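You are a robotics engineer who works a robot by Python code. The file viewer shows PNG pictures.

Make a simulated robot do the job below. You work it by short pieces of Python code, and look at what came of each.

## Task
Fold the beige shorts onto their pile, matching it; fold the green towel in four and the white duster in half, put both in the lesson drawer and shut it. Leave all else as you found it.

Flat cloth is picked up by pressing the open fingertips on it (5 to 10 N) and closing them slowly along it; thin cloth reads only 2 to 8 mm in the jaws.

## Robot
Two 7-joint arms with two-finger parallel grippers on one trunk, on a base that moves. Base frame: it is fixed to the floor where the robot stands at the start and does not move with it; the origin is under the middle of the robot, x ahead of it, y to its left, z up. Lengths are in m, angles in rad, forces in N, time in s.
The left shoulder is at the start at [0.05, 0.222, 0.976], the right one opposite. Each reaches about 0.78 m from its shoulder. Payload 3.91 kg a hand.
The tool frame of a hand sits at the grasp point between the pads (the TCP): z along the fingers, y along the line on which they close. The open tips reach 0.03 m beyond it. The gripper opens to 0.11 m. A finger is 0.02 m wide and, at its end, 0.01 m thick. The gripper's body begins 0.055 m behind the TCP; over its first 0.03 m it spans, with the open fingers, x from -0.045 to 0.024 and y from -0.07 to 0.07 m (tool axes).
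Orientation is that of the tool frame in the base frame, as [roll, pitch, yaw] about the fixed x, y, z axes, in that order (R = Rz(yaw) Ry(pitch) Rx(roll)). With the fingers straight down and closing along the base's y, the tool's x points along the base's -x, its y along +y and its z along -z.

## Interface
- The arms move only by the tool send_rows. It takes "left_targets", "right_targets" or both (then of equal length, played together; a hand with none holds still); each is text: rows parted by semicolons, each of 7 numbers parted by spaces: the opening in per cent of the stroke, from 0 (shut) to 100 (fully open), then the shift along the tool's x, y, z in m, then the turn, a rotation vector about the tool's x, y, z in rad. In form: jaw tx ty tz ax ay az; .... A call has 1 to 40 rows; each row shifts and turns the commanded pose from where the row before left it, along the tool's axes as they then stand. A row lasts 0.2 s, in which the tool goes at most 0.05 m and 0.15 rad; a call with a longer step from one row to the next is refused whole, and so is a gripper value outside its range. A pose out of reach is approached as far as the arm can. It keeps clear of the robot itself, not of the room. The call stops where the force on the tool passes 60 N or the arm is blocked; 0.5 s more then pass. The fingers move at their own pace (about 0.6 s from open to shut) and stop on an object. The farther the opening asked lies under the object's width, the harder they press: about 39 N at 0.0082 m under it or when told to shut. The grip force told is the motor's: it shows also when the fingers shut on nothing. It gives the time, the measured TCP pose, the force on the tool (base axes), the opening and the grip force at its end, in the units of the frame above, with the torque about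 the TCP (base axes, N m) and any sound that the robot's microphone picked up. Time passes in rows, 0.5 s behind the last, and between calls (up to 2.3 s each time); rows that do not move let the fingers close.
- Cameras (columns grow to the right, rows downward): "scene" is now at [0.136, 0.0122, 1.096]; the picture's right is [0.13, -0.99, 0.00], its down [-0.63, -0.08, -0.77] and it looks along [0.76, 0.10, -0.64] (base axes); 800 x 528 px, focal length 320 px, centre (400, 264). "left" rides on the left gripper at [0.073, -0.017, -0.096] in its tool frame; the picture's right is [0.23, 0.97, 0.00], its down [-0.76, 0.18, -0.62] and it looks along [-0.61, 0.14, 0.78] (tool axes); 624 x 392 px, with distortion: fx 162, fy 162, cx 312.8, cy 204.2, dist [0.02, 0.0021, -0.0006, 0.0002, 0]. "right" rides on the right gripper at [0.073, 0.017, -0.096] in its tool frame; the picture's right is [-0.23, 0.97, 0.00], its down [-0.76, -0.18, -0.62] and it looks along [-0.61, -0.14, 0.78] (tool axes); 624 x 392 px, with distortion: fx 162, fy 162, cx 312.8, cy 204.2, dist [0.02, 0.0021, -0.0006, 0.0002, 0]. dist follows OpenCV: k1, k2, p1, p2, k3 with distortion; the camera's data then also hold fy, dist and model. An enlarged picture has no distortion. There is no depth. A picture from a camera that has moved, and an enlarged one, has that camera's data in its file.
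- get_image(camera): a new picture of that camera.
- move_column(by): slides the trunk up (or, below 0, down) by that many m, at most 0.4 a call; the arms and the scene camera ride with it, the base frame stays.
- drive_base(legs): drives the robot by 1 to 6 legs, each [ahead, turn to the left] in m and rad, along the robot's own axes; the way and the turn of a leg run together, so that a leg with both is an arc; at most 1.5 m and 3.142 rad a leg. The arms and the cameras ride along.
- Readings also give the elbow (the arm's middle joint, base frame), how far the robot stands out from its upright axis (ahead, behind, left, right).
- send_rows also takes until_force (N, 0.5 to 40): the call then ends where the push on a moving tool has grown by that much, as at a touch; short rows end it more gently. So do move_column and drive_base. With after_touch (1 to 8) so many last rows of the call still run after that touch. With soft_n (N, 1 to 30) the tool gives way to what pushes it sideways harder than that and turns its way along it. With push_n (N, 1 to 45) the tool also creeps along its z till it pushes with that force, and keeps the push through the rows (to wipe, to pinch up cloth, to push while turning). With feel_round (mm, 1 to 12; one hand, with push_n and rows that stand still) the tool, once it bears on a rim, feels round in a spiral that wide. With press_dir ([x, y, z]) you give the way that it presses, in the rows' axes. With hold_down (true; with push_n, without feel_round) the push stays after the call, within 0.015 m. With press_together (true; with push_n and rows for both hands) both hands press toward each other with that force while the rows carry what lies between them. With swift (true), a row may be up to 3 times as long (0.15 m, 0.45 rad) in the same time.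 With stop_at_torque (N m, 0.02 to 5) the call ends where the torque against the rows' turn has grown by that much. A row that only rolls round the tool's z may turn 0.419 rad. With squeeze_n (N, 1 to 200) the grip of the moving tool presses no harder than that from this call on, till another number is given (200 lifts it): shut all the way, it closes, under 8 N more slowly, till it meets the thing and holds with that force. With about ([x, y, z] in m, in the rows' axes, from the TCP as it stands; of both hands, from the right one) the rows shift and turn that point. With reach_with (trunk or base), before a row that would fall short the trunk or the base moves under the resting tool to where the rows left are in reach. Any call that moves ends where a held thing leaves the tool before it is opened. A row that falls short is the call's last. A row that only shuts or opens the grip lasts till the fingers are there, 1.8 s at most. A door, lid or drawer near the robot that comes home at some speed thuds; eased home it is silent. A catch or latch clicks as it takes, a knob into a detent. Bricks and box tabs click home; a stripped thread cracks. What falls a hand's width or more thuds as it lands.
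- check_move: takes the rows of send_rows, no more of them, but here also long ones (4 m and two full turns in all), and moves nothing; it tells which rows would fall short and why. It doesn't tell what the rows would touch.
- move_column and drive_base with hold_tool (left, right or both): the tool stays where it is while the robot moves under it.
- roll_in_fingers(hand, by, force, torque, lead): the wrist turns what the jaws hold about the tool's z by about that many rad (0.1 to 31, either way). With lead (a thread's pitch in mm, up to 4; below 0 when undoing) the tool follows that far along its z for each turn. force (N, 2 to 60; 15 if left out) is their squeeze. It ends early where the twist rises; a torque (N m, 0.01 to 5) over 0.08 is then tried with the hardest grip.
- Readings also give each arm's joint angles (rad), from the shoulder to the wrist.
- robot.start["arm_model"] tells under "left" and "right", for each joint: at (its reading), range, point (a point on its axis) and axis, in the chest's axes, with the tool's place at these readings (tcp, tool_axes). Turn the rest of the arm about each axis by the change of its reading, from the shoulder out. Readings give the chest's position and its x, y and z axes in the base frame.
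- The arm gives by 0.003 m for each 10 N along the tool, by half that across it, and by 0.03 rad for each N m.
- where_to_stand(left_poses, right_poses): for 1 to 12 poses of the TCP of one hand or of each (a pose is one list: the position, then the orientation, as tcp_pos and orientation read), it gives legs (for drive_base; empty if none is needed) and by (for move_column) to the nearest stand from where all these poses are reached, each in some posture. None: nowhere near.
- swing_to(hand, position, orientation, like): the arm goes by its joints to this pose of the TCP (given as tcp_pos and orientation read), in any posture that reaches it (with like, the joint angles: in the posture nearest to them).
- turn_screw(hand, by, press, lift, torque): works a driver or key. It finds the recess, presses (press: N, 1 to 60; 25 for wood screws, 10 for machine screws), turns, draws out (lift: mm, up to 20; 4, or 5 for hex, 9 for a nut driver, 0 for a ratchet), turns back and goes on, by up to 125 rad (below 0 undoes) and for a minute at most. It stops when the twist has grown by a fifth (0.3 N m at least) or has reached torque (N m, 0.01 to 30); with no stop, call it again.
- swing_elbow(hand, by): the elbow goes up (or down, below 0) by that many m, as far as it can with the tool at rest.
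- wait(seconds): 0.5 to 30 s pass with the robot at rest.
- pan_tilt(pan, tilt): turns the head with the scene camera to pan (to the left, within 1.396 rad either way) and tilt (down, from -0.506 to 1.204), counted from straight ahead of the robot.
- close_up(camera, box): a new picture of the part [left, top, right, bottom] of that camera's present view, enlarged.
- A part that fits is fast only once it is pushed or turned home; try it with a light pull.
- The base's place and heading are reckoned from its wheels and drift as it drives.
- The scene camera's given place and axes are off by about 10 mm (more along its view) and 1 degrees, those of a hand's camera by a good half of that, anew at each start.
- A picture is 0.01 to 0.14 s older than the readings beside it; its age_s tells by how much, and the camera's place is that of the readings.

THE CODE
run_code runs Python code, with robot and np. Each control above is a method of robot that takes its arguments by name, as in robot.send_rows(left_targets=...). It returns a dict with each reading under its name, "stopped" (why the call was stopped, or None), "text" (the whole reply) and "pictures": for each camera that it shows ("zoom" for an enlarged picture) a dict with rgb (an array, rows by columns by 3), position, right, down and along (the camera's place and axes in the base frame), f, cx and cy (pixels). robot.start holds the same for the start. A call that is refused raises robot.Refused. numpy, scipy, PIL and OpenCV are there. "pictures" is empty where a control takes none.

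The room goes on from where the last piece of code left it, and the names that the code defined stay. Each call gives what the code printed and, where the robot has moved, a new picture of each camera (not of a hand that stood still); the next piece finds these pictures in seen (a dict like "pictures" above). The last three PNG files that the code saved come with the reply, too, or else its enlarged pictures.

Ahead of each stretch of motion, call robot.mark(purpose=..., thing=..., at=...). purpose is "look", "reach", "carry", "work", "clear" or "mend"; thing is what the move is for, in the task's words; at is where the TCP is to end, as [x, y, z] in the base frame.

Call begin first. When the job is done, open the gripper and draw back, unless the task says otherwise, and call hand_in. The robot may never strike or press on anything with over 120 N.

Request:
begin()

```text
The code runs in /workdir/runs/start0.
t: 0.0
left_tcp_pos: [0.3668, 0.2767, 0.8635]
left_orientation: [3.142, 0.0, 3.142]
left_wrist_force: [0.0, 0.0, 0.0]
left_wrist_torque: [0.0, 0.0, 0.0]
left_grip_width: 0.11
left_grip_force: 0.1
left_joint angles: [-0.492, 2.21, 0.532, 2.082, 2.044, -1.265, 0.759]
left_elbow: [0.153, 0.455, 1.131]
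right_tcp_pos: [0.4008, -0.0459, 0.8323]
right_orientation: [-3.142, 0.0, 3.142]
right_wrist_force: [0.0, 0.0, 0.0]
right_wrist_torque: [0.0, 0.0, 0.0]
right_grip_width: 0.11
right_grip_force: 0.1
right_joint angles: [1.513, 0.4, -1.351, 1.801, -1.578, 1.775, -1.749]
right_elbow: [0.332, -0.32, 0.964]
trunk travel left (down, up): [-0.218, 0.265]
robot x, y, heading: [-0.0031, 0.0031, -0.001]
stands out: [0.45, 0.29, 0.53, 0.38]
chest position: [0.0, -0.0, 0.9755]
chest axes: [[1.0, 0.0, 0.0], [0.0, 1.0, 0.0], [0.0, 0.0, 1.0]]
head pan, tilt: [0.127, 0.693]
at 0 s; pictures: scene, right, left
```

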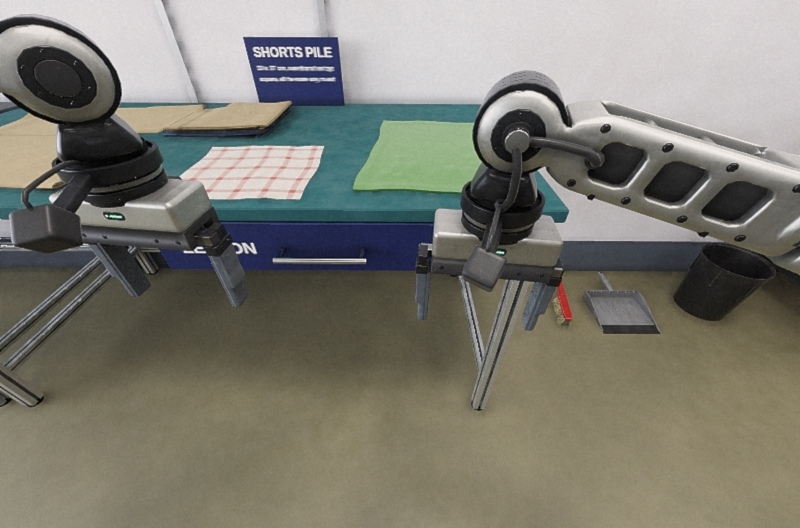

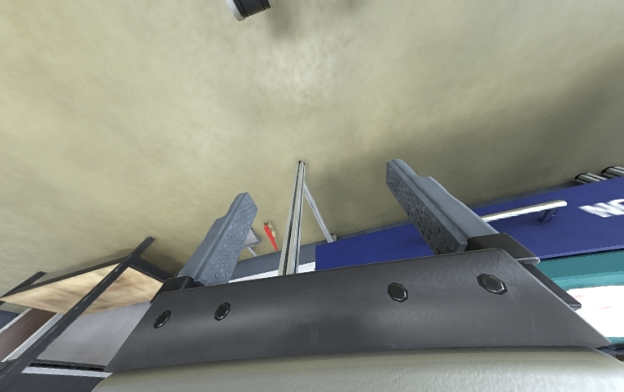

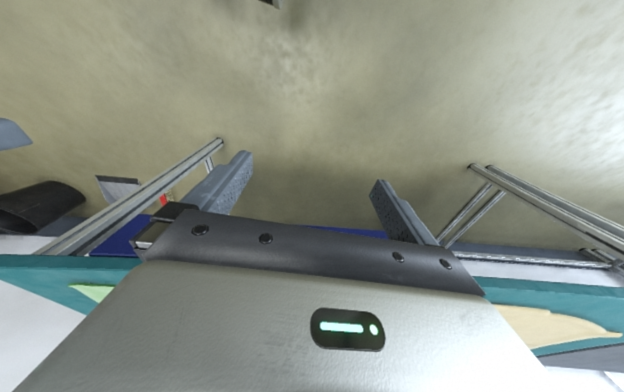

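```python
import json
s=robot.start
print(s.keys())
print(s['text'])
for k,v in s['pictures'].items():
    print(k,{a:b for a,b in v.items() if a!='rgb'})
print(s['arm_model'])
r=robot.close_up(camera='scene',box=[230,25,360,110])
r=robot.close_up(camera='scene',box=[0,60,330,240])
```

```text
dict_keys(['stopped', 'text', 't', 'left_tcp_pos', 'left_orientation', 'left_wrist_force', 'left_wrist_torque', 'left_grip_width', 'left_grip_force', 'left_joint angles', 'left_elbow', 'right_tcp_pos', 'right_orientation', 'right_wrist_force', 'right_wrist_torque', 'right_grip_width', 'right_grip_force', 'right_joint angles', 'right_elbow', 'trunk travel left (down, up)', 'robot x, y, heading', 'stands out', 'chest position', 'chest axes', 'head pan, tilt', 'pictures', 'arm_model'])
t: 0.0
left_tcp_pos: [0.3668, 0.2767, 0.8635]
left_orientation: [3.142, 0.0, 3.142]
left_wrist_force: [0.0, 0.0, 0.0]
left_wrist_torque: [0.0, 0.0, 0.0]
left_grip_width: 0.11
left_grip_force: 0.1
left_joint angles: [-0.492, 2.21, 0.532, 2.082, 2.044, -1.265, 0.759]
left_elbow: [0.153, 0.455, 1.131]
right_tcp_pos: [0.4008, -0.0459, 0.8323]
right_orientation: [-3.142, 0.0, 3.142]
right_wrist_force: [0.0, 0.0, 0.0]
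right_wrist_torque: [0.0, 0.0, 0.0]
right_grip_width: 0.11
right_grip_force: 0.1
right_joint angles: [1.513, 0.4, -1.351, 1.801, -1.578, 1.775, -1.749]
right_elbow: [0.332, -0.32, 0.964]
trunk travel left (down, up): [-0.218, 0.265]
robot x, y, heading: [-0.0031, 0.0031, -0.001]
stands out: [0.45, 0.29, 0.53, 0.38]
chest position: [0.0, -0.0, 0.9755]
chest axes: [[1.0, 0.0, 0.0], [0.0, 1.0, 0.0], [0.0, 0.0, 1.0]]
head pan, tilt: [0.127, 0.693]
scene {'position': array([0.136 , 0.0122, 1.096 ]), 'right': array([ 0.1265, -0.992 ,  0.    ]), 'down': array([-0.634 , -0.0809, -0.7691]), 'along': array([ 0.7629,  0.0973, -0.6392]), 'f': 319.5, 'cx': 400.0, 'cy': 264.0, 'age_s': 0.098}
right {'position': array([ 0.3279, -0.0287,  0.9282]), 'right': array([ 0.2266,  0.974 , -0.    ]), 'down': array([ 0.7623, -0.1774,  0.6224]), 'along': array([ 0.6063, -0.141 , -0.7827]), 'f': 162.0, 'cx': 312.8, 'cy': 204.2, 'fy': 162.0, 'dist': array([ 0.02  ,  0.0021, -0.0006,  0.0002,  0.    ]), 'model': 'radial', 'age_s': 0.092}
left {'position': array([0.294 , 0.2604, 0.9597]), 'right': array([-2.276e-01,  9.738e-01, -1.000e-04]), 'down': array([0.7619, 0.1781, 0.6227]), 'along': array([ 0.6064,  0.1417, -0.7824]), 'f': 162.0, 'cx': 312.8, 'cy': 204.2, 'fy': 162.0, 'dist': array([ 0.02  ,  0.0021, -0.0006,  0.0002,  0.    ]), 'model': 'radial', 'age_s': 0.106}
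{'left': {'at': [-0.49306, 2.21046, 0.53302, 2.08165, 2.04413, -1.26571, 0.75957], 'range': [[-1.15192, 2.96706], [-0.40143, 2.56563], [-2.56563, 2.56563], [0.03491, 2.51327], [-2.86234, 2.86234], [-2.00713, 2.00713], [-3.00197, 3.00197]], 'point': [[0.05, 0.1578, 0.0], [0.05, 0.2222, 0.0], [0.0752, 0.2939, 0.0469], [0.1531, 0.4549, 0.1555], [0.2311, 0.4054, 0.1366], [0.3667, 0.2768, 0.078], [0.3667, 0.2768, 0.023]], 'axis': [[0.0, -1.0, 0.0], [0.8809, 0.0, -0.4733], [-0.2825, -0.8023, -0.5258], [0.1205, 0.5141, -0.8492], [-0.6921, 0.6568, 0.2994], [-0.6884, -0.7253, -0.0001], [-0.0007, 0.0006, 1.0]], 'slides': [False, False, False, False, False, False, False], 'tcp': [0.3668, 0.2767, -0.112], 'tool_axes': [[-1.0, -0.0004, -0.0007], [-0.0004, 1.0, -0.0006], [0.0007, -0.0006, -1.0]]}, 'right': {'at': [1.51355, 0.39951, -1.35019, 1.80031, -1.57795, 1.7757, -1.7483], 'range': [[-1.15192, 2.96706], [-0.40143, 2.56563], [-2.56563, 2.56563], [0.03491, 2.51327], [-2.86234, 2.86234], [-2.00713, 2.00713], [-3.00197, 3.00197]], 'point': [[0.05, -0.1578, 0.0], [0.05, -0.2222, 0.0], [0.1321, -0.257, -0.0047], [0.3315, -0.32, -0.0118], [0.3671, -0.2347, 0.0069], [0.4007, -0.0459, 0.0468], [0.4008, -0.0459, -0.0082]], 'axis': [[0.0, -1.0, 0.0], [-0.0572, 0.0, -0.9984], [0.9197, -0.389, -0.0527], [-0.0292, -0.2017, 0.979], [0.1719, 0.9638, 0.2037], [-0.9844, 0.1757, -0.0004], [0.0004, 0.0001, -1.0]], 'slides': [False, False, False, False, False, False, False], 'tcp': [0.4008, -0.0459, -0.1432], 'tool_axes': [[-1.0, -0.0009, -0.0004], [-0.0009, 1.0, 0.0001], [0.0004, 0.0001, -1.0]]}}
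at 0 s; pictures: 002_zoom.png, 003_zoom.png
```

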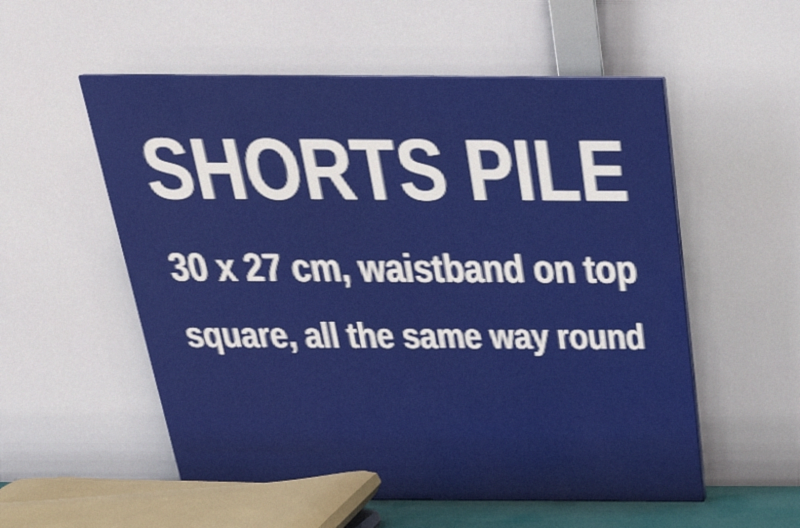

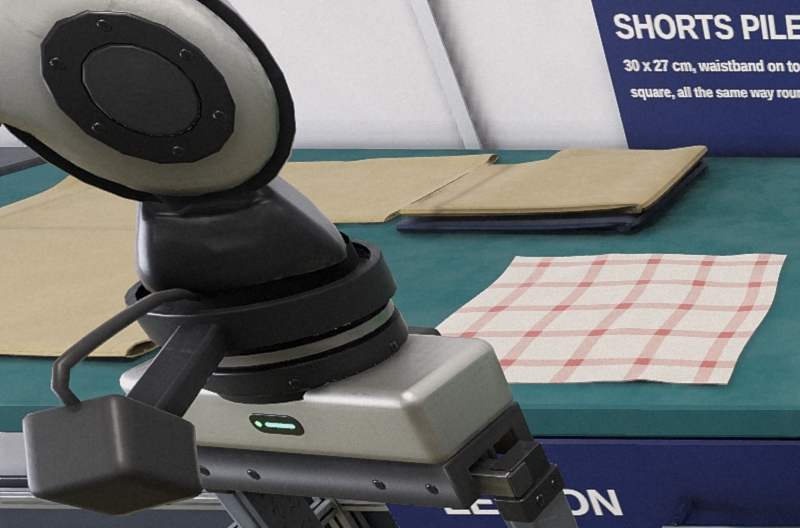

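```python
import numpy as np, cv2
from PIL import Image
from scipy.spatial.transform import Rotation as Rot
P0=robot.start['pictures']['scene']
def ray(p,u,v):
    if 'dist' in p:
        K=np.array([[p['f'],0,p['cx']],[0,p.get('fy',p['f']),p['cy']],[0,0,1]])
        x,y=cv2.undistortPoints(np.array([[[u,v]]],float),K,np.array(p['dist'],float))[0,0]
    else:
        x=(u-p['cx'])/p['f']; y=(v-p['cy'])/p['f']
    return np.array(p['along'])+x*np.array(p['right'])+y*np.array(p['down'])
def onz(p,u,v,z):
    d=ray(p,u,v); o=np.array(p['position']); return o+d*(z-o[2])/d[2]
def proj(p,X):
    X=np.atleast_2d(np.array(X,float))-np.array(p['position'])
    z=X@np.array(p['along']); x=X@np.array(p['right'])/z; y=X@np.array(p['down'])/z
    if 'dist' in p:
        k1,k2,p1,p2,k3=p['dist']; r2=x*x+y*y; k=1+k1*r2+k2*r2**2+k3*r2**3
        x,y=x*k+2*p1*x*y+p2*(r2+2*x*x), y*k+p1*(r2+2*y*y)+2*p2*x*y
    return np.stack([p['cx']+p['f']*x,p['cy']+p.get('fy',p['f'])*y,z],-1)
def tri(obs):
    A=np.zeros((3,3));b=np.zeros(3)
    for p,u,v in obs:
        d=ray(p,u,v);d/=np.linalg.norm(d);M=np.eye(3)-np.outer(d,d);A+=M;b+=M@np.array(p['position'])
    X=np.linalg.solve(A,b)
    return X,[np.round(proj(p,X)[0,:2]-[u,v],1) for p,u,v in obs]
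np.set_printoptions(precision=4,suppress=True,linewidth=160)
Z0a=robot.close_up(camera='scene',box=[160,120,360,252])['pictures']['zoom']
Z0b=robot.close_up(camera='scene',box=[330,90,590,262])['pictures']['zoom']
robot.mark(purpose='look',thing='the cloths on the table',at=[0.40,-0.046,1.09])
r=robot.move_column(by=0.26)
print(r['text'])
```

```text
t: 3.7
left_tcp_pos: [0.3669, 0.2767, 1.1225]
left_orientation: [3.142, 0.0, 3.142]
left_wrist_force: [1.6, -0.4, -1.7]
left_wrist_torque: [0.13, 0.19, 0.04]
left_grip_width: 0.11
left_grip_force: 0.0
left_joint angles: [-0.497, 2.21, 0.534, 2.082, 2.04, -1.265, 0.761]
left_elbow: [0.154, 0.455, 1.391]
right_tcp_pos: [0.401, -0.0459, 1.0916]
right_orientation: [-3.142, 0.0, -3.14]
right_wrist_force: [-0.3, -0.6, 0.4]
right_wrist_torque: [0.22, 0.0, 0.14]
right_grip_width: 0.11
right_grip_force: 0.1
right_joint angles: [1.513, 0.4, -1.353, 1.799, -1.578, 1.773, -1.749]
right_elbow: [0.332, -0.32, 1.224]
trunk travel left (down, up): [-0.478, 0.005]
robot x, y, heading: [-0.0031, 0.0031, -0.001]
stands out: [0.45, 0.29, 0.53, 0.38]
chest position: [0.0001, -0.0, 1.2358]
chest axes: [[1.0, 0.0, -0.0001], [0.0, 1.0, 0.0], [0.0001, 0.0, 1.0]]
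head pan, tilt: [0.127, 0.693]
at 4 s; pictures: scene, right, left, 004_zoom.png, 005_zoom.png
```

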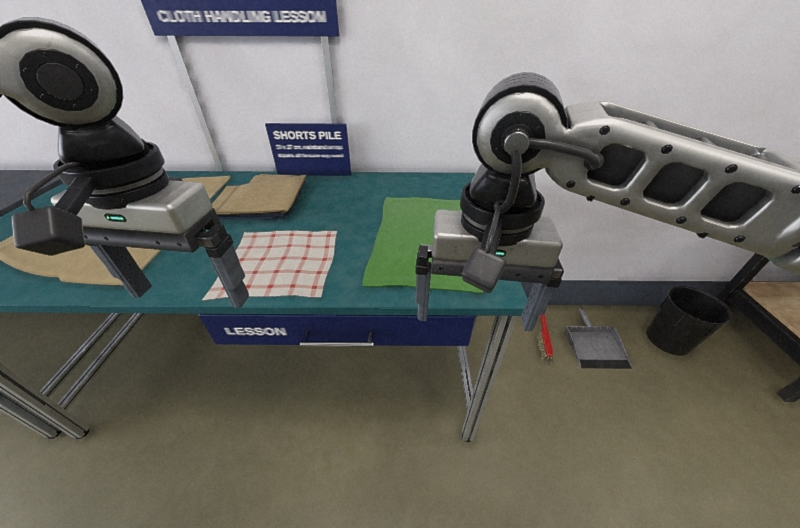

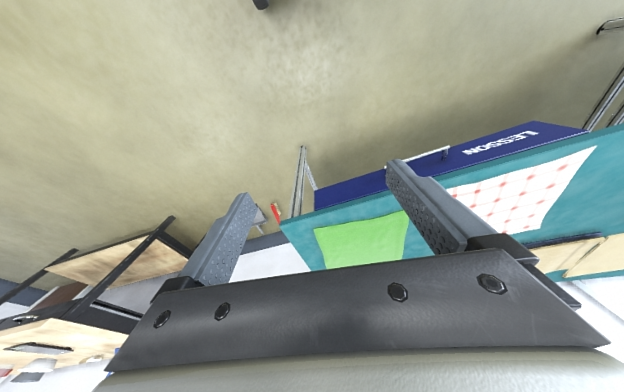

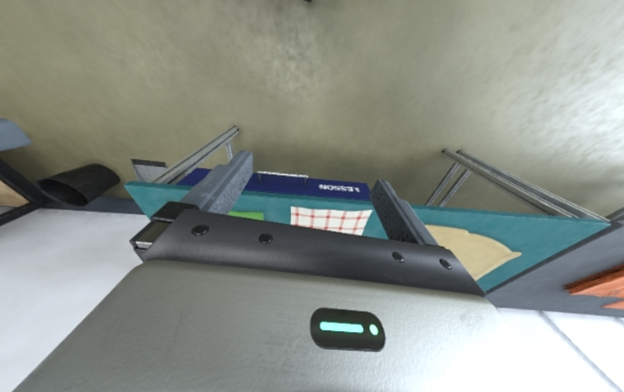

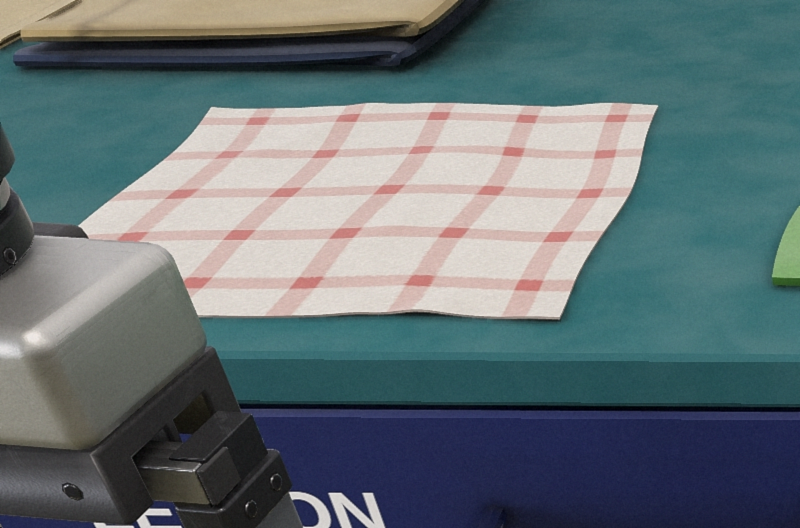

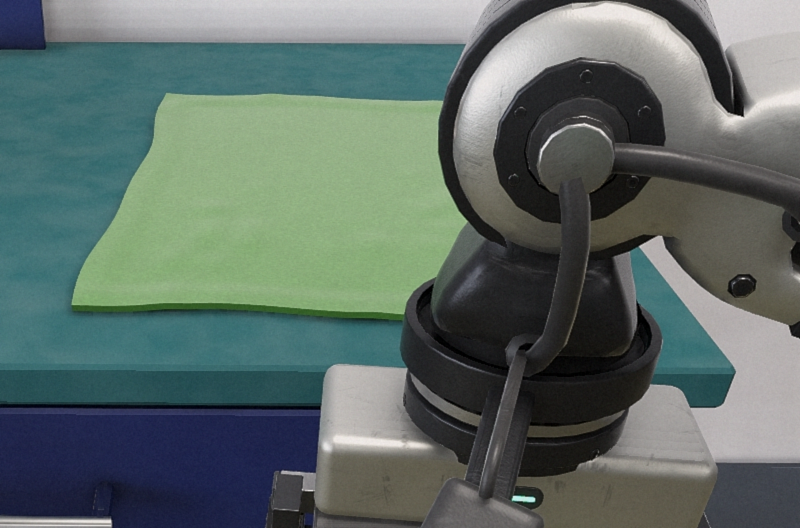

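```python
P1=seen['scene']; L1=seen['left']; R1=seen['right']
print({a:b for a,b in P1.items() if a!='rgb'})
Z1a=robot.close_up(camera='scene',box=[180,200,380,332])['pictures']['zoom']
Z1b=robot.close_up(camera='scene',box=[340,180,560,325])['pictures']['zoom']
Z1c=robot.close_up(camera='scene',box=[170,140,330,246])['pictures']['zoom']
for z in (Z1a,Z0a): print({a:b for a,b in z.items() if a!='rgb'})
```

```text
{'position': array([0.1361, 0.0123, 1.3563]), 'right': array([ 0.1266, -0.992 ,  0.    ]), 'down': array([-0.6341, -0.0809, -0.769 ]), 'along': array([ 0.7628,  0.0973, -0.6392]), 'f': 319.5, 'cx': 400.0, 'cy': 264.0, 'age_s': 0.112}
{'position': array([0.1361, 0.0123, 1.3563]), 'right': array([ 0.1266, -0.992 ,  0.    ]), 'down': array([-0.6341, -0.0809, -0.769 ]), 'along': array([ 0.7628,  0.0973, -0.6392]), 'f': 1278.2, 'cx': 880.0, 'cy': 256.0, 'age_s': 0.112}
{'position': array([0.136 , 0.0122, 1.096 ]), 'right': array([ 0.1265, -0.992 ,  0.    ]), 'down': array([-0.634 , -0.0809, -0.7691]), 'along': array([ 0.7629,  0.0973, -0.6392]), 'f': 1278.2, 'cx': 960.0, 'cy': 576.0, 'age_s': 0.098}
at 4 s; pictures: 008_zoom.png, 009_zoom.png, 010_zoom.png
```

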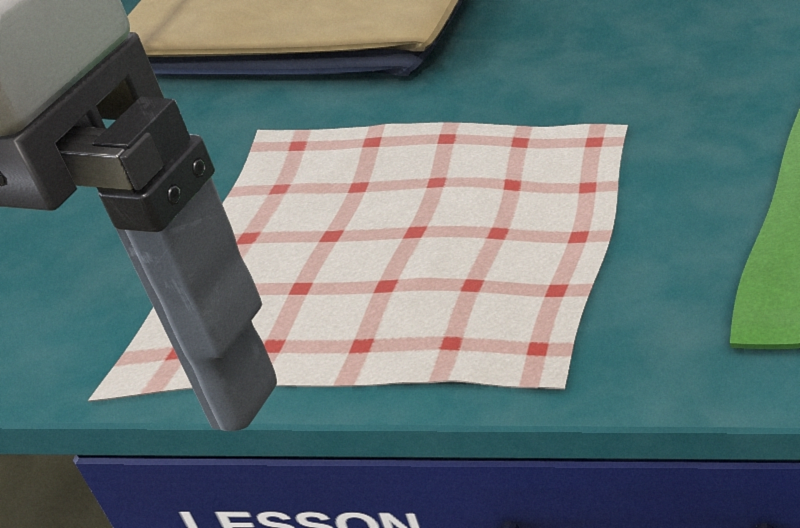

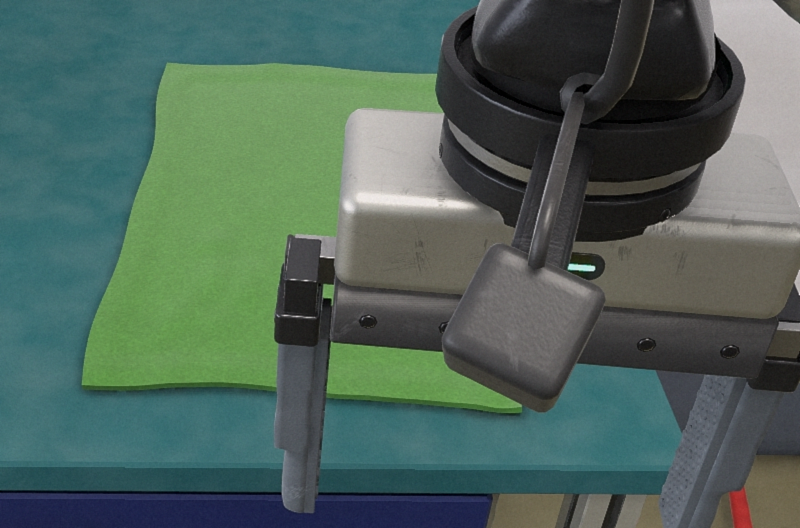

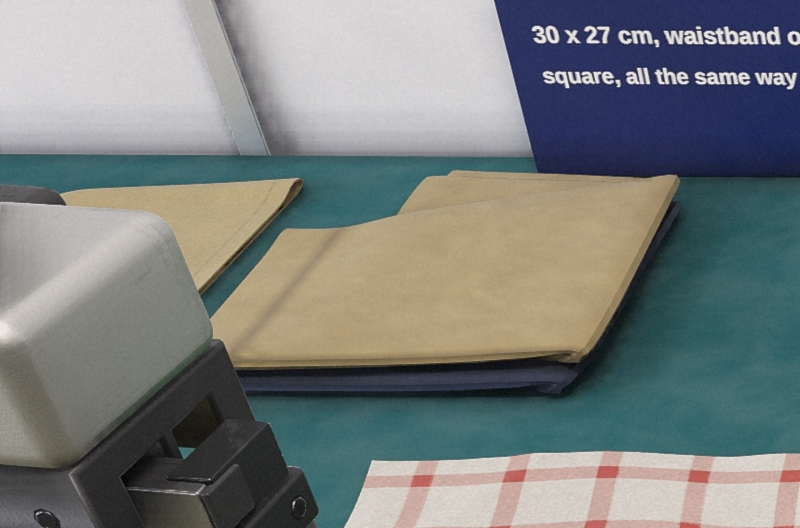

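```python
for n,o in dict(dFL=[(Z0a,211,107),(Z1a,257,130)],dFR=[(Z0a,658,105),(Z1a,628,125)],dNR=[(Z0a,560,318),(Z1a,566,388)],dx=[(Z0a,419,281),(Z1a,451,344)],
  tFL=[(Z0b,165,93),(Z1b,166,63)],tNL=[(Z0b,72,305),(Z1b,82,385)],
  pileNR=[(Z0a,400,66),(Z1a,408,76)],
  leg=[(P0,478,409),(P1,467,441)],handleL=[(P0,273,260),(P1,300,343)],handleR=[(P0,367,261),(P1,373,344)],
  tabNR=[(Z0b,735,370),(P1,526,309)]).items():
    print(n,*tri(o))
```

```text
dFL [0.8805 0.5854 0.8074] [array([-1.3,  0.2]), array([ 0.9, -0.3])]
dFR [0.9257 0.308  0.8053] [array([-0.8,  0.1]), array([ 0.6, -0.1])]
dNR [0.6469 0.267  0.8055] [array([-0.7,  0.2]), array([ 0.5, -0.1])]
dx [0.6753 0.3503 0.8049] [array([-0.8,  0.2]), array([ 0.5, -0.2])]
tFL [1.1523 0.1932 0.8097] [array([-0.5,  0.1]), array([ 0.5, -0. ])]
tNL [0.6948 0.1766 0.8081] [array([-1. ,  0.1]), array([ 0.9, -0.1])]
pileNR [0.9687 0.5023 0.8077] [array([-1.4,  0.2]), array([ 1.1, -0.2])]
leg [ 0.6768 -0.1808  0.0405] [array([-0.3, -0.1]), array([0.3, 0.1])]
handleL [0.5775 0.3142 0.7102] [array([-0.1,  0. ]), array([ 0.1, -0. ])]
handleR [0.5977 0.1361 0.7097] [array([-0.7,  0.1]), array([ 0.6, -0.1])]
tabNR [ 0.6621 -0.2152  0.8103] [array([-9.2, -2.6]), array([2.2, 0.9])]
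at 4 s; pictures: none, as the robot has not moved
```

```python
def ortho(p,z,x0,x1,y0,y1,res=0.001,name=None,grid=0.05,marks=()):
    # picture: up = +x, left = +y
    xs=np.arange(x1,x0,-res); ys=np.arange(y1,y0,-res)
    X,Y=np.meshgrid(xs,ys,indexing='ij')
    uv=proj(p,np.stack([X.ravel(),Y.ravel(),np.full(X.size,z)],-1))
    uv[uv[:,2]<0.01,:2]=-1e4
    im=cv2.remap(np.ascontiguousarray(p['rgb']),uv[:,0].reshape(X.shape).astype(np.float32),uv[:,1].reshape(X.shape).astype(np.float32),cv2.INTER_CUBIC)
    if grid:
        ov=im.copy()
        for x in np.arange(np.ceil(x0/grid)*grid,x1,grid):
            r=int(round((x1-x)/res)); cv2.line(ov,(0,r),(im.shape[1],r),(255,255,255),1)
        for y in np.arange(np.ceil(y0/grid)*grid,y1,grid):
            c=int(round((y1-y)/res)); cv2.line(ov,(c,0),(c,im.shape[0]),(255,255,255),1)
        im=cv2.addWeighted(ov,0.25,im,0.75,0)
        for x in np.arange(np.ceil(x0/grid)*grid,x1,grid):
            r=int(round((x1-x)/res)); cv2.putText(im,'%.2f'%x,(0,r-2),0,0.4,(255,255,0),1)
        for y in np.arange(np.ceil(y0/grid)*grid,y1,grid):
            c=int(round((y1-y)/res)); cv2.putText(im,'%.2f'%y,(c+2,12),0,0.35,(255,255,0),1)
    for m in marks:
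        cv2.drawMarker(im,(int(round((y1-m[1])/res)),int(round((x1-m[0])/res))),(255,0,255),cv2.MARKER_CROSS,10,1)
    if name: Image.fromarray(im).save(name)
    return im
robot.mark(purpose='look',thing='the beige shorts',at=[0.367,0.277,1.12])
r=robot.pan_tilt(pan=0.85,tilt=0.6)
P2=robot.get_image(camera='scene')['pictures']['scene']
ortho(P1,0.80,0.5,1.45,-0.35,1.3,0.0015,'o1.png');
ortho(P2,0.80,0.4,1.45,0.1,1.7,0.0015,'o2.png');
```

```text
at 5 s; pictures: scene, o1.png, o2.png
```

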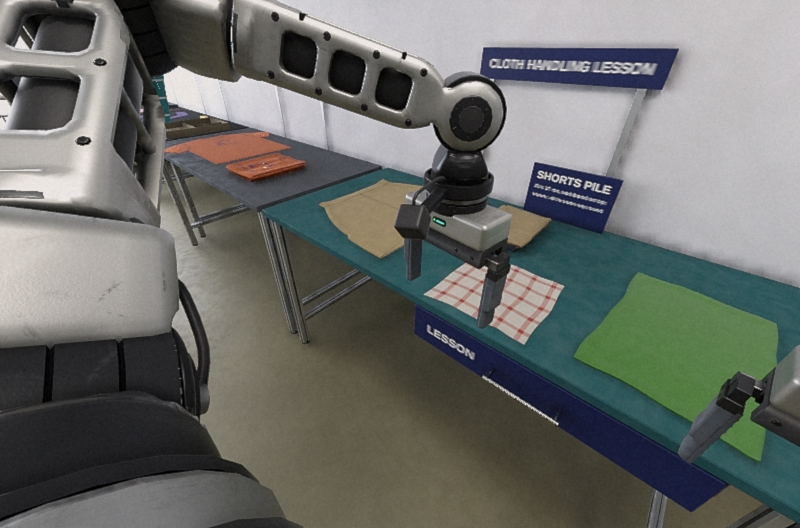

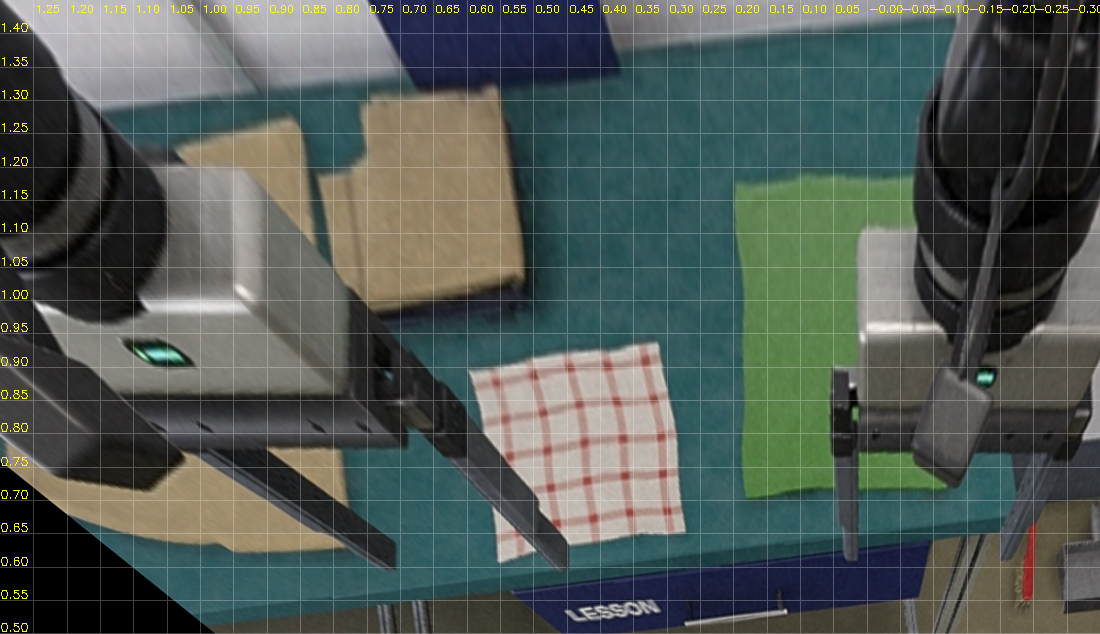

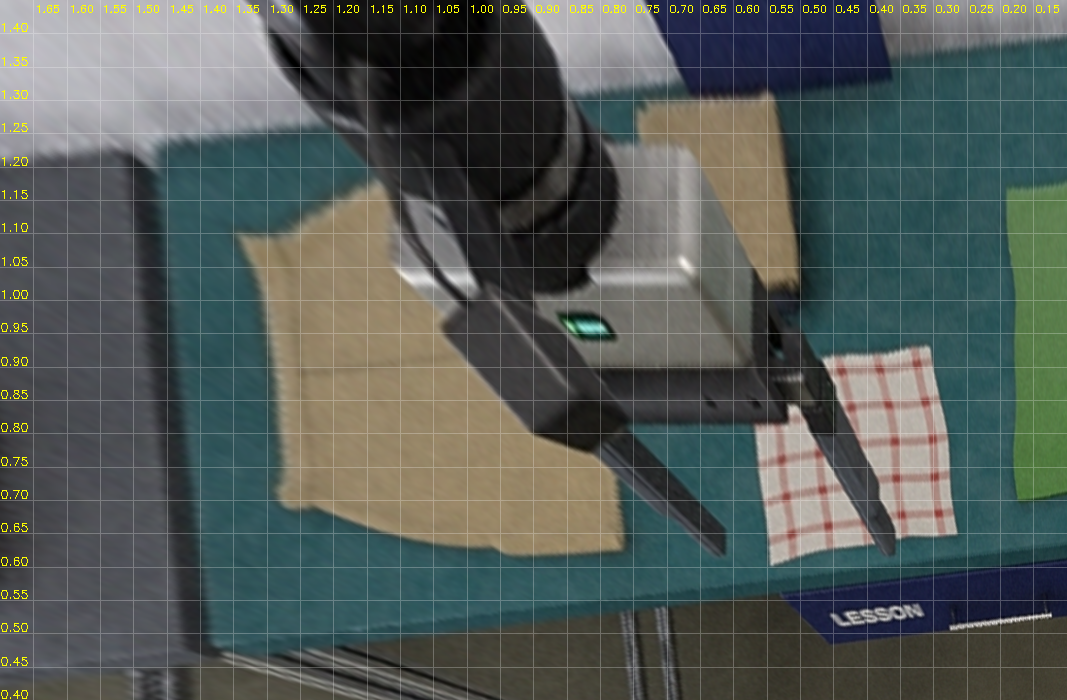

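```python
print(onz(robot.start['pictures']['right'],250,18,0.03), onz(R1,261,9,0.03))
print(tri([(robot.start['pictures']['right'],240,18),(R1,259,9)]))
print(tri([(robot.start['pictures']['left'],276,6),(L1,309,1)]))
for pos,ori in [([1.2,0.9,0.83],[np.pi,0,np.pi]),([1.2,0.9,0.83],[np.pi,0.7,np.pi]),([1.2,0.9,0.83],[np.pi,-0.7,np.pi]),([1.0,0.9,0.83],[np.pi,0,np.pi])]:
    try:
        r=robot.where_to_stand(right_poses=[pos+ori]); print(r['text'])
    except Exception as e: print(e)
r=robot.close_up(camera='scene',box=[300,160,480,279])
r=robot.close_up(camera='right',box=[150,0,400,157])
r=robot.close_up(camera='left',box=[380,180,624,333])
```

```text
[ 0.129  -0.2172  0.03  ] [ 0.0579 -0.2101  0.03  ]
(array([ 0.1987, -0.1383,  0.5031]), [array([-12.6, -29.9]), array([ 6. , 17.1])])
(array([0.2712, 0.2542, 0.9773]), [array([ 41.6, 241.2]), array([ 2.9, 42.5])])
legs: None
by: None
legs: [[0.0, 1.107], [0.8385, 0.0], [0.0, 0.464]]
by: -0.2
legs: None
by: None
legs: [[0.0, 1.063], [0.7722, 0.0], [0.0, 0.508]]
by: -0.1
at 5 s; pictures: scene, 018_zoom.png, 019_zoom.png, 020_zoom.png
```

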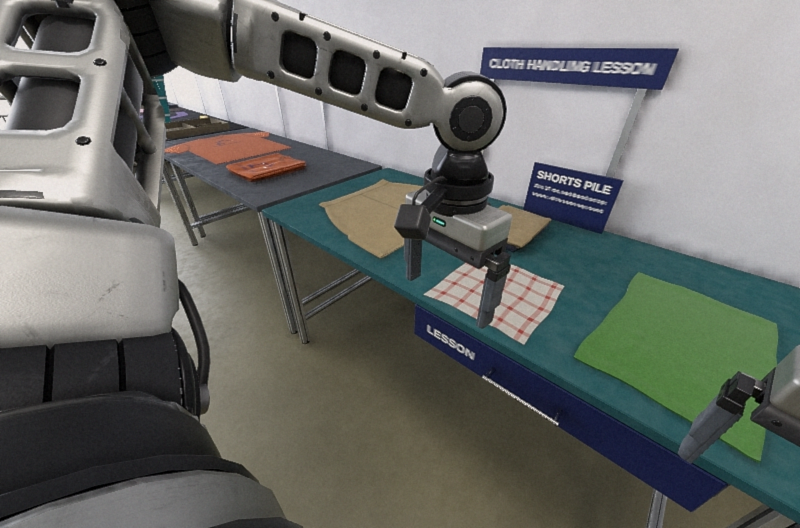

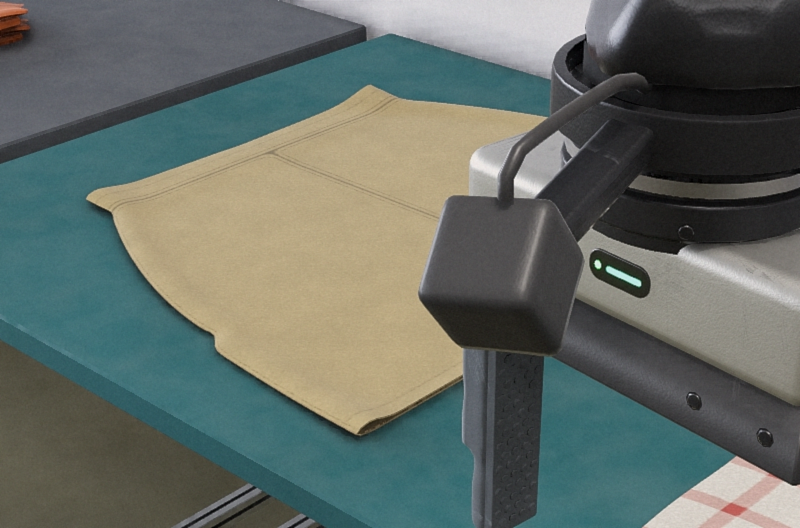

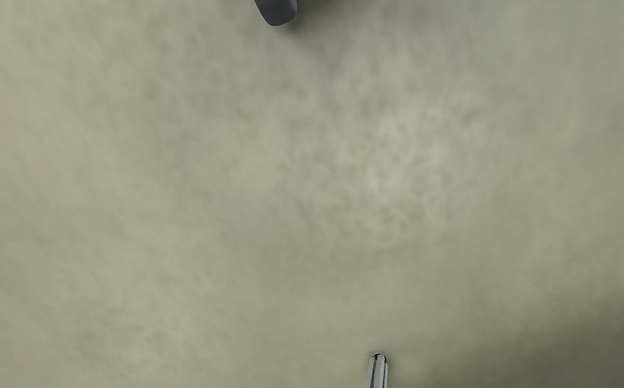

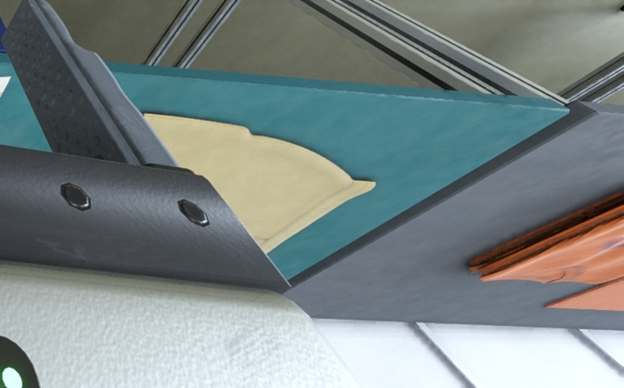

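```python
# table edge
ZT=0.80
e=[onz(P2,258,208,ZT),onz(P1,0,306,ZT),onz(P1,526,309,ZT),onz(Z1a,400,430,ZT),onz(Z1b,100,466,ZT)]
e=np.array(e);print(e)
a,b=np.polyfit(e[:,1],e[:,0],1);print(a,b)
TH=-np.arctan(a);print(TH)
U=np.array([np.cos(TH),np.sin(TH),0]);V=np.array([-np.sin(TH),np.cos(TH),0]);O=np.array([b,0,0])
def T2B(u,v,z): return O+u*U+v*V+np.array([0,0,z])
def B2T(p): d=np.array(p)-O; return np.array([d@U,d@V,d[2]])
def endpose(legs,p=None):
    x,y,h=p if p is not None else (-0.0031,0.0031,-0.001)
    for d,t in legs:
        if abs(t)<1e-6: x+=d*np.cos(h);y+=d*np.sin(h)
        else:
            x+=d/t*(np.sin(h+t)-np.sin(h)); y+=-d/t*(np.cos(h+t)-np.cos(h)); h+=t
    return x,y,h
for pitch in (0,0.7,1.1):
  for u in (0.35,0.4,0.45,0.5,0.55,0.6,0.65,0.7):
    r=robot.where_to_stand(left_poses=[list(T2B(u,1.25,0.83))+[np.pi,pitch,np.pi+TH]],right_poses=[list(T2B(u,0.8,0.83))+[np.pi,pitch,np.pi+TH]])
    if r['legs'] is None: print(pitch,u,None); break
    x,y,h=endpose(r['legs']); print(pitch,u,B2T([x,y,0])[:2],round(h-TH,2),r['by'])
```

```text
[[ 0.4772  1.4053  0.8   ]
 [ 0.5276  1.0107  0.8   ]
 [ 0.6745 -0.2149  0.8   ]
 [ 0.6064  0.3554  0.8   ]
 [ 0.6307  0.1519  0.8   ]]
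-0.1214841404192368 0.6490665698459429
0.12089174033026126
0 0.35 [-0.1566  1.0041] -0.12 -0.2
0 0.4 [-0.1566  1.0041] -0.12 -0.2
0 0.45 None
0.7 0.35 [-0.1835  0.7805] -0.12 -0.2
0.7 0.4 [-0.1752  0.8554] -0.12 -0.2
0.7 0.45 [-0.1566  1.0041] -0.12 -0.2
0.7 0.5 [-0.1566  1.0041] -0.12 -0.2
0.7 0.55 None
1.1 0.35 [-0.1835  0.7805] -0.12 -0.2
1.1 0.4 [-0.1752  0.8554] -0.12 -0.1
1.1 0.45 [-0.1752  0.8554] -0.12 -0.3
1.1 0.5 [-0.1566  1.0041] -0.12 -0.3
1.1 0.55 [-0.1566  1.0041] -0.12 -0.3
1.1 0.6 None
at 5 s; pictures: scene
```

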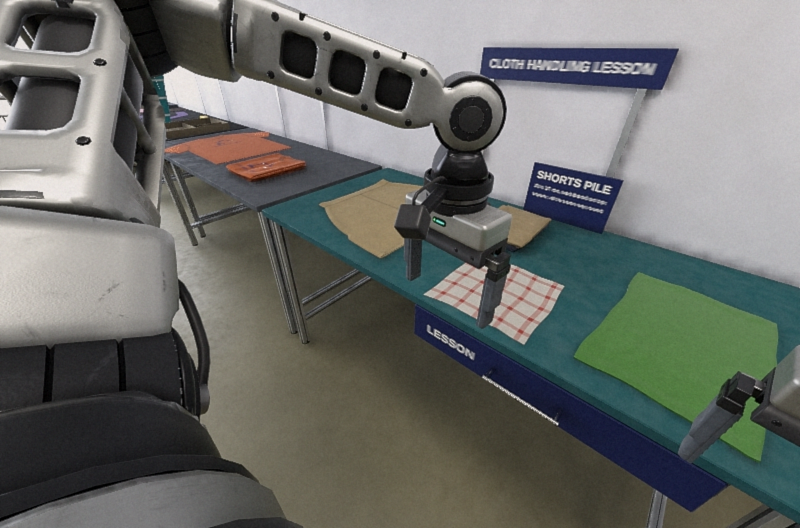

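```python
import time
Z2=robot.close_up(camera='scene',box=[300,160,480,279])['pictures']['zoom']
for n,(p,u,v,z) in dict(waistN=(Z2,86,199,.805),waistF=(Z2,371,85,.805),hemN=(Z2,358,433,.805),hemF=(Z1c,302,179,.805),seamC=(Z2,268,152,.805),hip=(Z2,215,345,.805),tabNL=(P2,258,208,.8),tabFL=(Z2,393,34,.8),
   pileNR=(Z1c,585,355,.83),pileFR=(Z1c,680,177,.83),pileWF=(Z1c,282,229,.83),pileHF=(Z1c,452,171,.82),pileNL=(Z0a,22,30,.83),sign=(Z1c,600,177,.8)).items():
    print(n,B2T(onz(p,u,v,z)))
AM=robot.start['arm_model']
def fk(side,q,full=False):
    m=AM[side];R=np.eye(3);t=np.zeros(3);pts=[];axs=[]
    for i in range(7):
        a=np.array(m['axis'][i]);a=a/np.linalg.norm(a);p=np.array(m['point'][i])
        pts.append(R@p+t);axs.append(R@a)
        Ri=Rot.from_rotvec(a*(q[i]-m['at'][i])).as_matrix()
        t=R@(p-Ri@p)+t;R=R@Ri
    pos=R@np.array(m['tcp'])+t;Rt=R@np.array(m['tool_axes']).T
    return (pos,Rt,np.array(pts),np.array(axs)) if full else (pos,Rt)
for s_ in ('left','right'):
    print(fk(s_,r_['%s_joint angles'%s_]) if False else fk(s_,AM[s_]['at']))
    pts=np.array(AM[s_]['point']);print(np.linalg.norm(pts[3]-pts[1]),np.linalg.norm(pts[5]-pts[3]),np.linalg.norm(pts[5]-AM[s_]['tcp']))
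    print(fk(s_,np.zeros(7),True))
```

```text
waistN [0.1838 1.2401 0.805 ]
waistF [0.5929 1.2572 0.805 ]
hemN [0.0664 0.7572 0.805 ]
hemF [0.7077 0.7666 0.805 ]
seamC [0.3796 1.197  0.805 ]
hip [0.0814 0.9319 0.805 ]
tabNL [-0.0012  1.4158  0.8   ]
tabFL [0.7549 1.3765 0.8   ]
pileNR [0.3885 0.4423 0.83  ]
pileFR [0.658  0.4435 0.83  ]
pileWF [0.567  0.7143 0.83  ]
pileHF [0.6902 0.6345 0.82  ]
pileNL [0.3807 0.7077 0.83  ]
sign [0.724  0.5301 0.8   ]
(array([ 0.3668,  0.2767, -0.112 ]), array([[-1.    , -0.0004,  0.0007],
       [-0.0004,  1.    , -0.0006],
       [-0.0007, -0.0006, -1.    ]]))
0.29826020519003205 0.28870542080120354 0.19000005263157166
(array([ 0.05  ,  0.2222, -0.7756]), array([[-1.    ,  0.    , -0.0002],
       [ 0.    ,  1.    , -0.0001],
       [ 0.0002, -0.0001, -1.    ]]), array([[ 0.05  ,  0.1578,  0.    ],
       [ 0.05  ,  0.2222,  0.    ],
       [ 0.05  ,  0.2221, -0.0893],
       [ 0.07  ,  0.2222, -0.2976],
       [ 0.0501,  0.2222, -0.3897],
       [ 0.0501,  0.2222, -0.5856],
       [ 0.05  ,  0.2222, -0.6406]]), array([[ 0.    , -1.    ,  0.    ],
       [ 1.    ,  0.    ,  0.    ],
       [-0.    ,  0.    ,  1.    ],
       [-0.0001, -1.    ,  0.    ],
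       [ 0.0001,  0.    ,  1.    ],
       [-0.0002, -1.    ,  0.0001],
       [ 0.0002,  0.0001,  1.    ]]))
(array([ 0.4008, -0.0459, -0.1432]), array([[-1.    , -0.0009,  0.0004],
       [-0.0009,  1.    ,  0.0001],
       [-0.0004,  0.0001, -1.    ]]))
0.2982387131141764 0.28870990630735205 0.19000002631578766
(array([ 0.05  , -0.2223, -0.7756]), array([[-1.    ,  0.0002,  0.0001],
       [ 0.0002,  1.    , -0.    ],
       [-0.0001, -0.    , -1.    ]]), array([[ 0.05  , -0.1578,  0.    ],
       [ 0.05  , -0.2222,  0.    ],
       [ 0.05  , -0.2223, -0.0893],
       [ 0.07  , -0.2222, -0.2976],
       [ 0.05  , -0.2223, -0.3897],
       [ 0.05  , -0.2224, -0.5856],
       [ 0.05  , -0.2223, -0.6406]]), array([[ 0.    , -1.    ,  0.    ],
       [-1.    ,  0.    , -0.    ],
       [ 0.    , -0.    , -1.    ],
       [-0.0001, -1.    ,  0.    ],
       [ 0.0001, -0.    , -1.    ],
       [-0.0002, -1.    , -0.    ],
       [ 0.0001, -0.    , -1.    ]]))
at 5 s; pictures: 037_zoom.png
```

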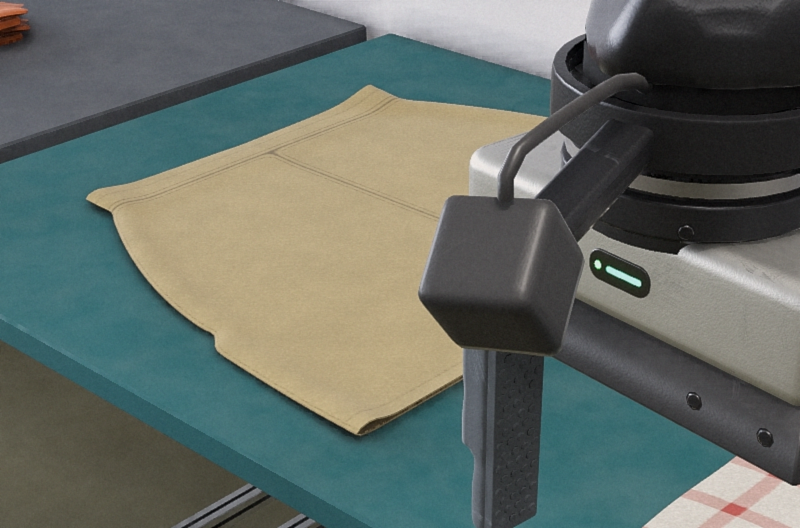

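```python
from scipy.optimize import least_squares
def plan_drive(cur,goal,d1=0.12,d3=0.15):
    def f(x):
        e=endpose([[d1,x[0]],[x[1],0],[d3,x[2]]],cur); return [e[0]-goal[0],e[1]-goal[1],e[2]-goal[2]]
    a=np.arctan2(goal[1]-cur[1],goal[0]-cur[0])
    s=least_squares(f,[a-cur[2],np.hypot(goal[0]-cur[0],goal[1]-cur[1])-d1-d3,goal[2]-a]).x
    return [[d1,float(s[0])],[float(s[1]),0.0],[d3,float(s[2])]]
g=T2B(-0.29,1.0,0)
legs=plan_drive((-0.0031,0.0031,-0.001),(g[0],g[1],TH),0.1,0.1);print(legs)
robot.mark(purpose='reach',thing='the beige shorts',at=list(map(float,T2B(0.08,1.28,1.12))))
r=robot.drive_base(legs=legs);print(r['text'])
r=robot.pan_tilt(pan=0.0,tilt=0.85)
ST=r
```

```text
[[0.1, 1.4412665882073086], [0.8360125685161196, 0.0], [0.1, -1.3193748478770475]]
t: 16.5
left_tcp_pos: [0.526, 1.2686, 1.1236]
left_orientation: [-3.142, 0.002, -2.997]
left_wrist_force: [1.1, -0.5, -0.8]
left_wrist_torque: [0.24, 0.13, 0.06]
left_grip_width: 0.11
left_grip_force: 0.1
left_joint angles: [-0.496, 2.211, 0.536, 2.08, 2.044, -1.265, 0.761]
left_elbow: [0.29, 1.414, 1.391]
right_tcp_pos: [0.6057, 0.9548, 1.092]
right_orientation: [3.142, 0.0, -2.997]
right_wrist_force: [1.2, -1.1, 0.1]
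right_wrist_torque: [0.27, 0.17, 0.07]
right_grip_width: 0.11
right_grip_force: 0.2
right_joint angles: [1.513, 0.4, -1.353, 1.801, -1.578, 1.773, -1.747]
right_elbow: [0.577, 0.673, 1.224]
trunk travel left (down, up): [-0.478, 0.005]
robot x, y, heading: [0.204, 0.9408, 0.142]
stands out: [0.44, 0.29, 0.53, 0.38]
chest position: [0.2024, 0.9424, 1.2358]
chest axes: [[0.9896, 0.1438, 0.0005], [-0.1438, 0.9896, -0.0001], [-0.0005, 0.0, 1.0]]
head pan, tilt: [0.852, 0.6]
at 18 s; pictures: scene, right, left
```

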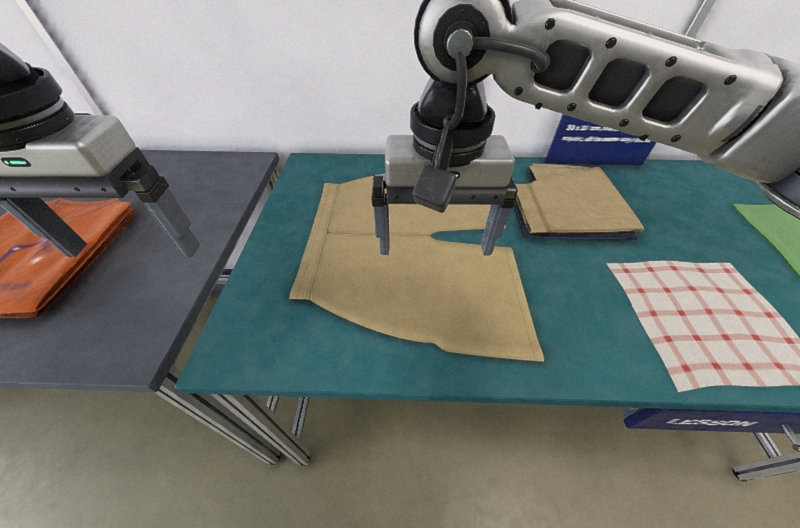

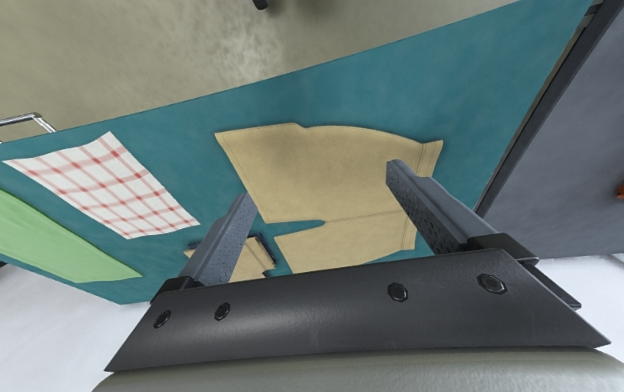

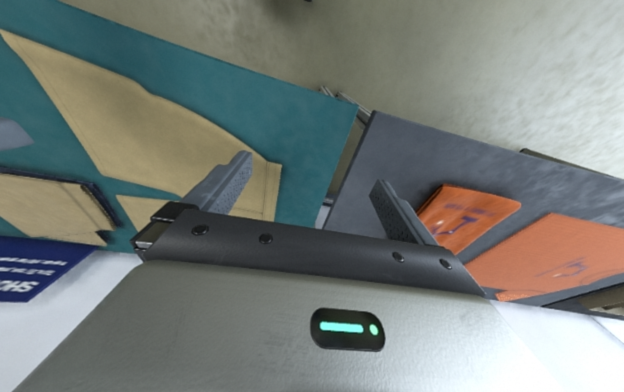

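```python
P3=seen['scene'];L3=seen['left'];R3=seen['right'];ST3=ST
Z3a=robot.close_up(camera='scene',box=[270,170,570,368])['pictures']['zoom']
Z3b=robot.close_up(camera='scene',box=[500,145,660,251])['pictures']['zoom']
Z3c=robot.close_up(camera='scene',box=[560,240,800,398])['pictures']['zoom']
```

```text
at 18 s; pictures: 041_zoom.png, 042_zoom.png, 043_zoom.png
```

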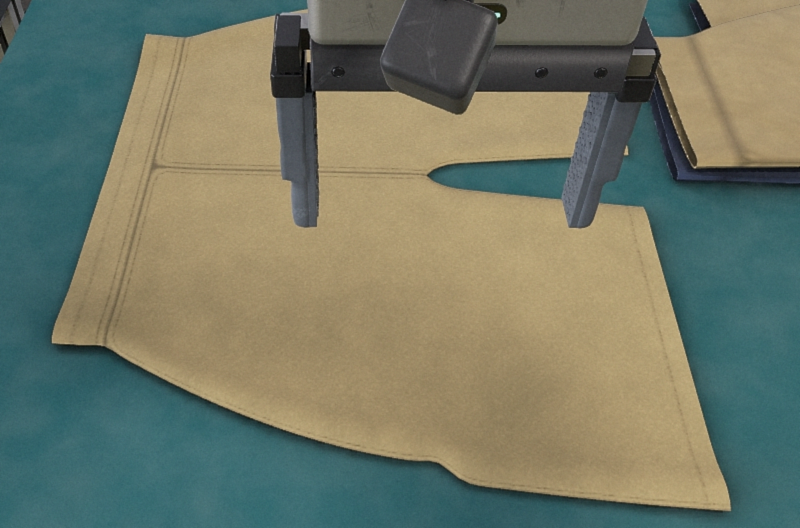

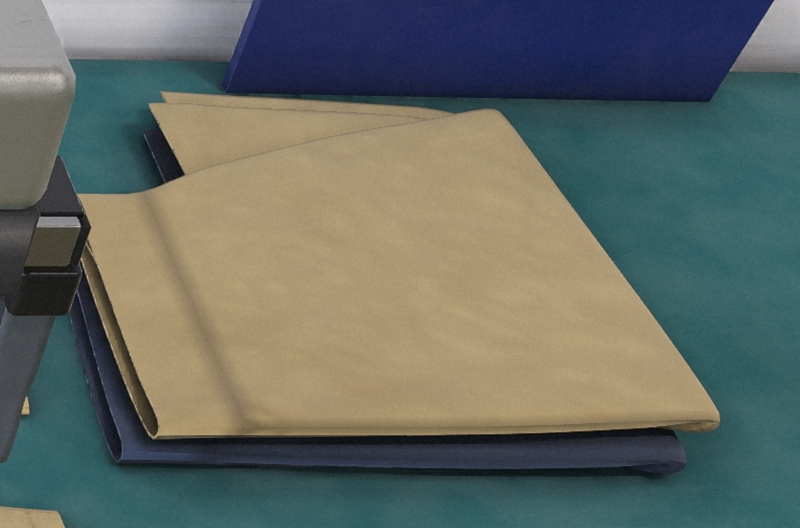

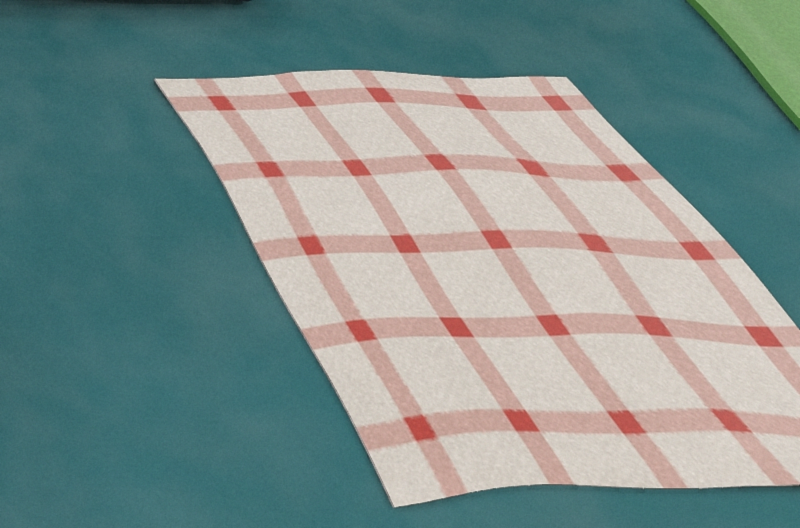

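```python
Z3r=robot.close_up(camera='right',box=[180,100,470,282])['pictures']['zoom']
Z3l=robot.close_up(camera='left',box=[0,15,380,254])['pictures']['zoom']
Z3r2=robot.close_up(camera='right',box=[0,110,260,273])['pictures']['zoom']
for z in (Z3r,Z3l,P3): print({a:b for a,b in z.items() if a!='rgb'},z['rgb'].shape)
```

```text
{'position': array([0.5316, 0.9613, 1.1877]), 'right': array([0.0842, 0.9964, 0.0004]), 'down': array([ 0.7799, -0.0662,  0.6224]), 'along': array([ 0.6202, -0.0521, -0.7827]), 'f': 348.2, 'cx': 287.1, 'cy': 221.7, 'age_s': 0.1} (388, 624, 3)
{'position': array([0.457 , 1.242 , 1.2196]), 'right': array([-0.3651,  0.931 ,  0.0002]), 'down': array([0.7284, 0.2855, 0.6228]), 'along': array([ 0.5797,  0.2274, -0.7824]), 'f': 270.9, 'cx': 496.9, 'cy': 305.5, 'age_s': 0.114} (388, 624, 3)
{'position': array([0.33  , 0.9608, 1.3419]), 'right': array([ 0.1448, -0.9895,  0.    ]), 'down': array([-0.7423, -0.1086, -0.6612]), 'along': array([ 0.6542,  0.0957, -0.7502]), 'f': 319.5, 'cx': 400.0, 'cy': 264.0, 'age_s': 0.106} (528, 800, 3)
at 18 s; pictures: 044_zoom.png, 045_zoom.png, 046_zoom.png
```

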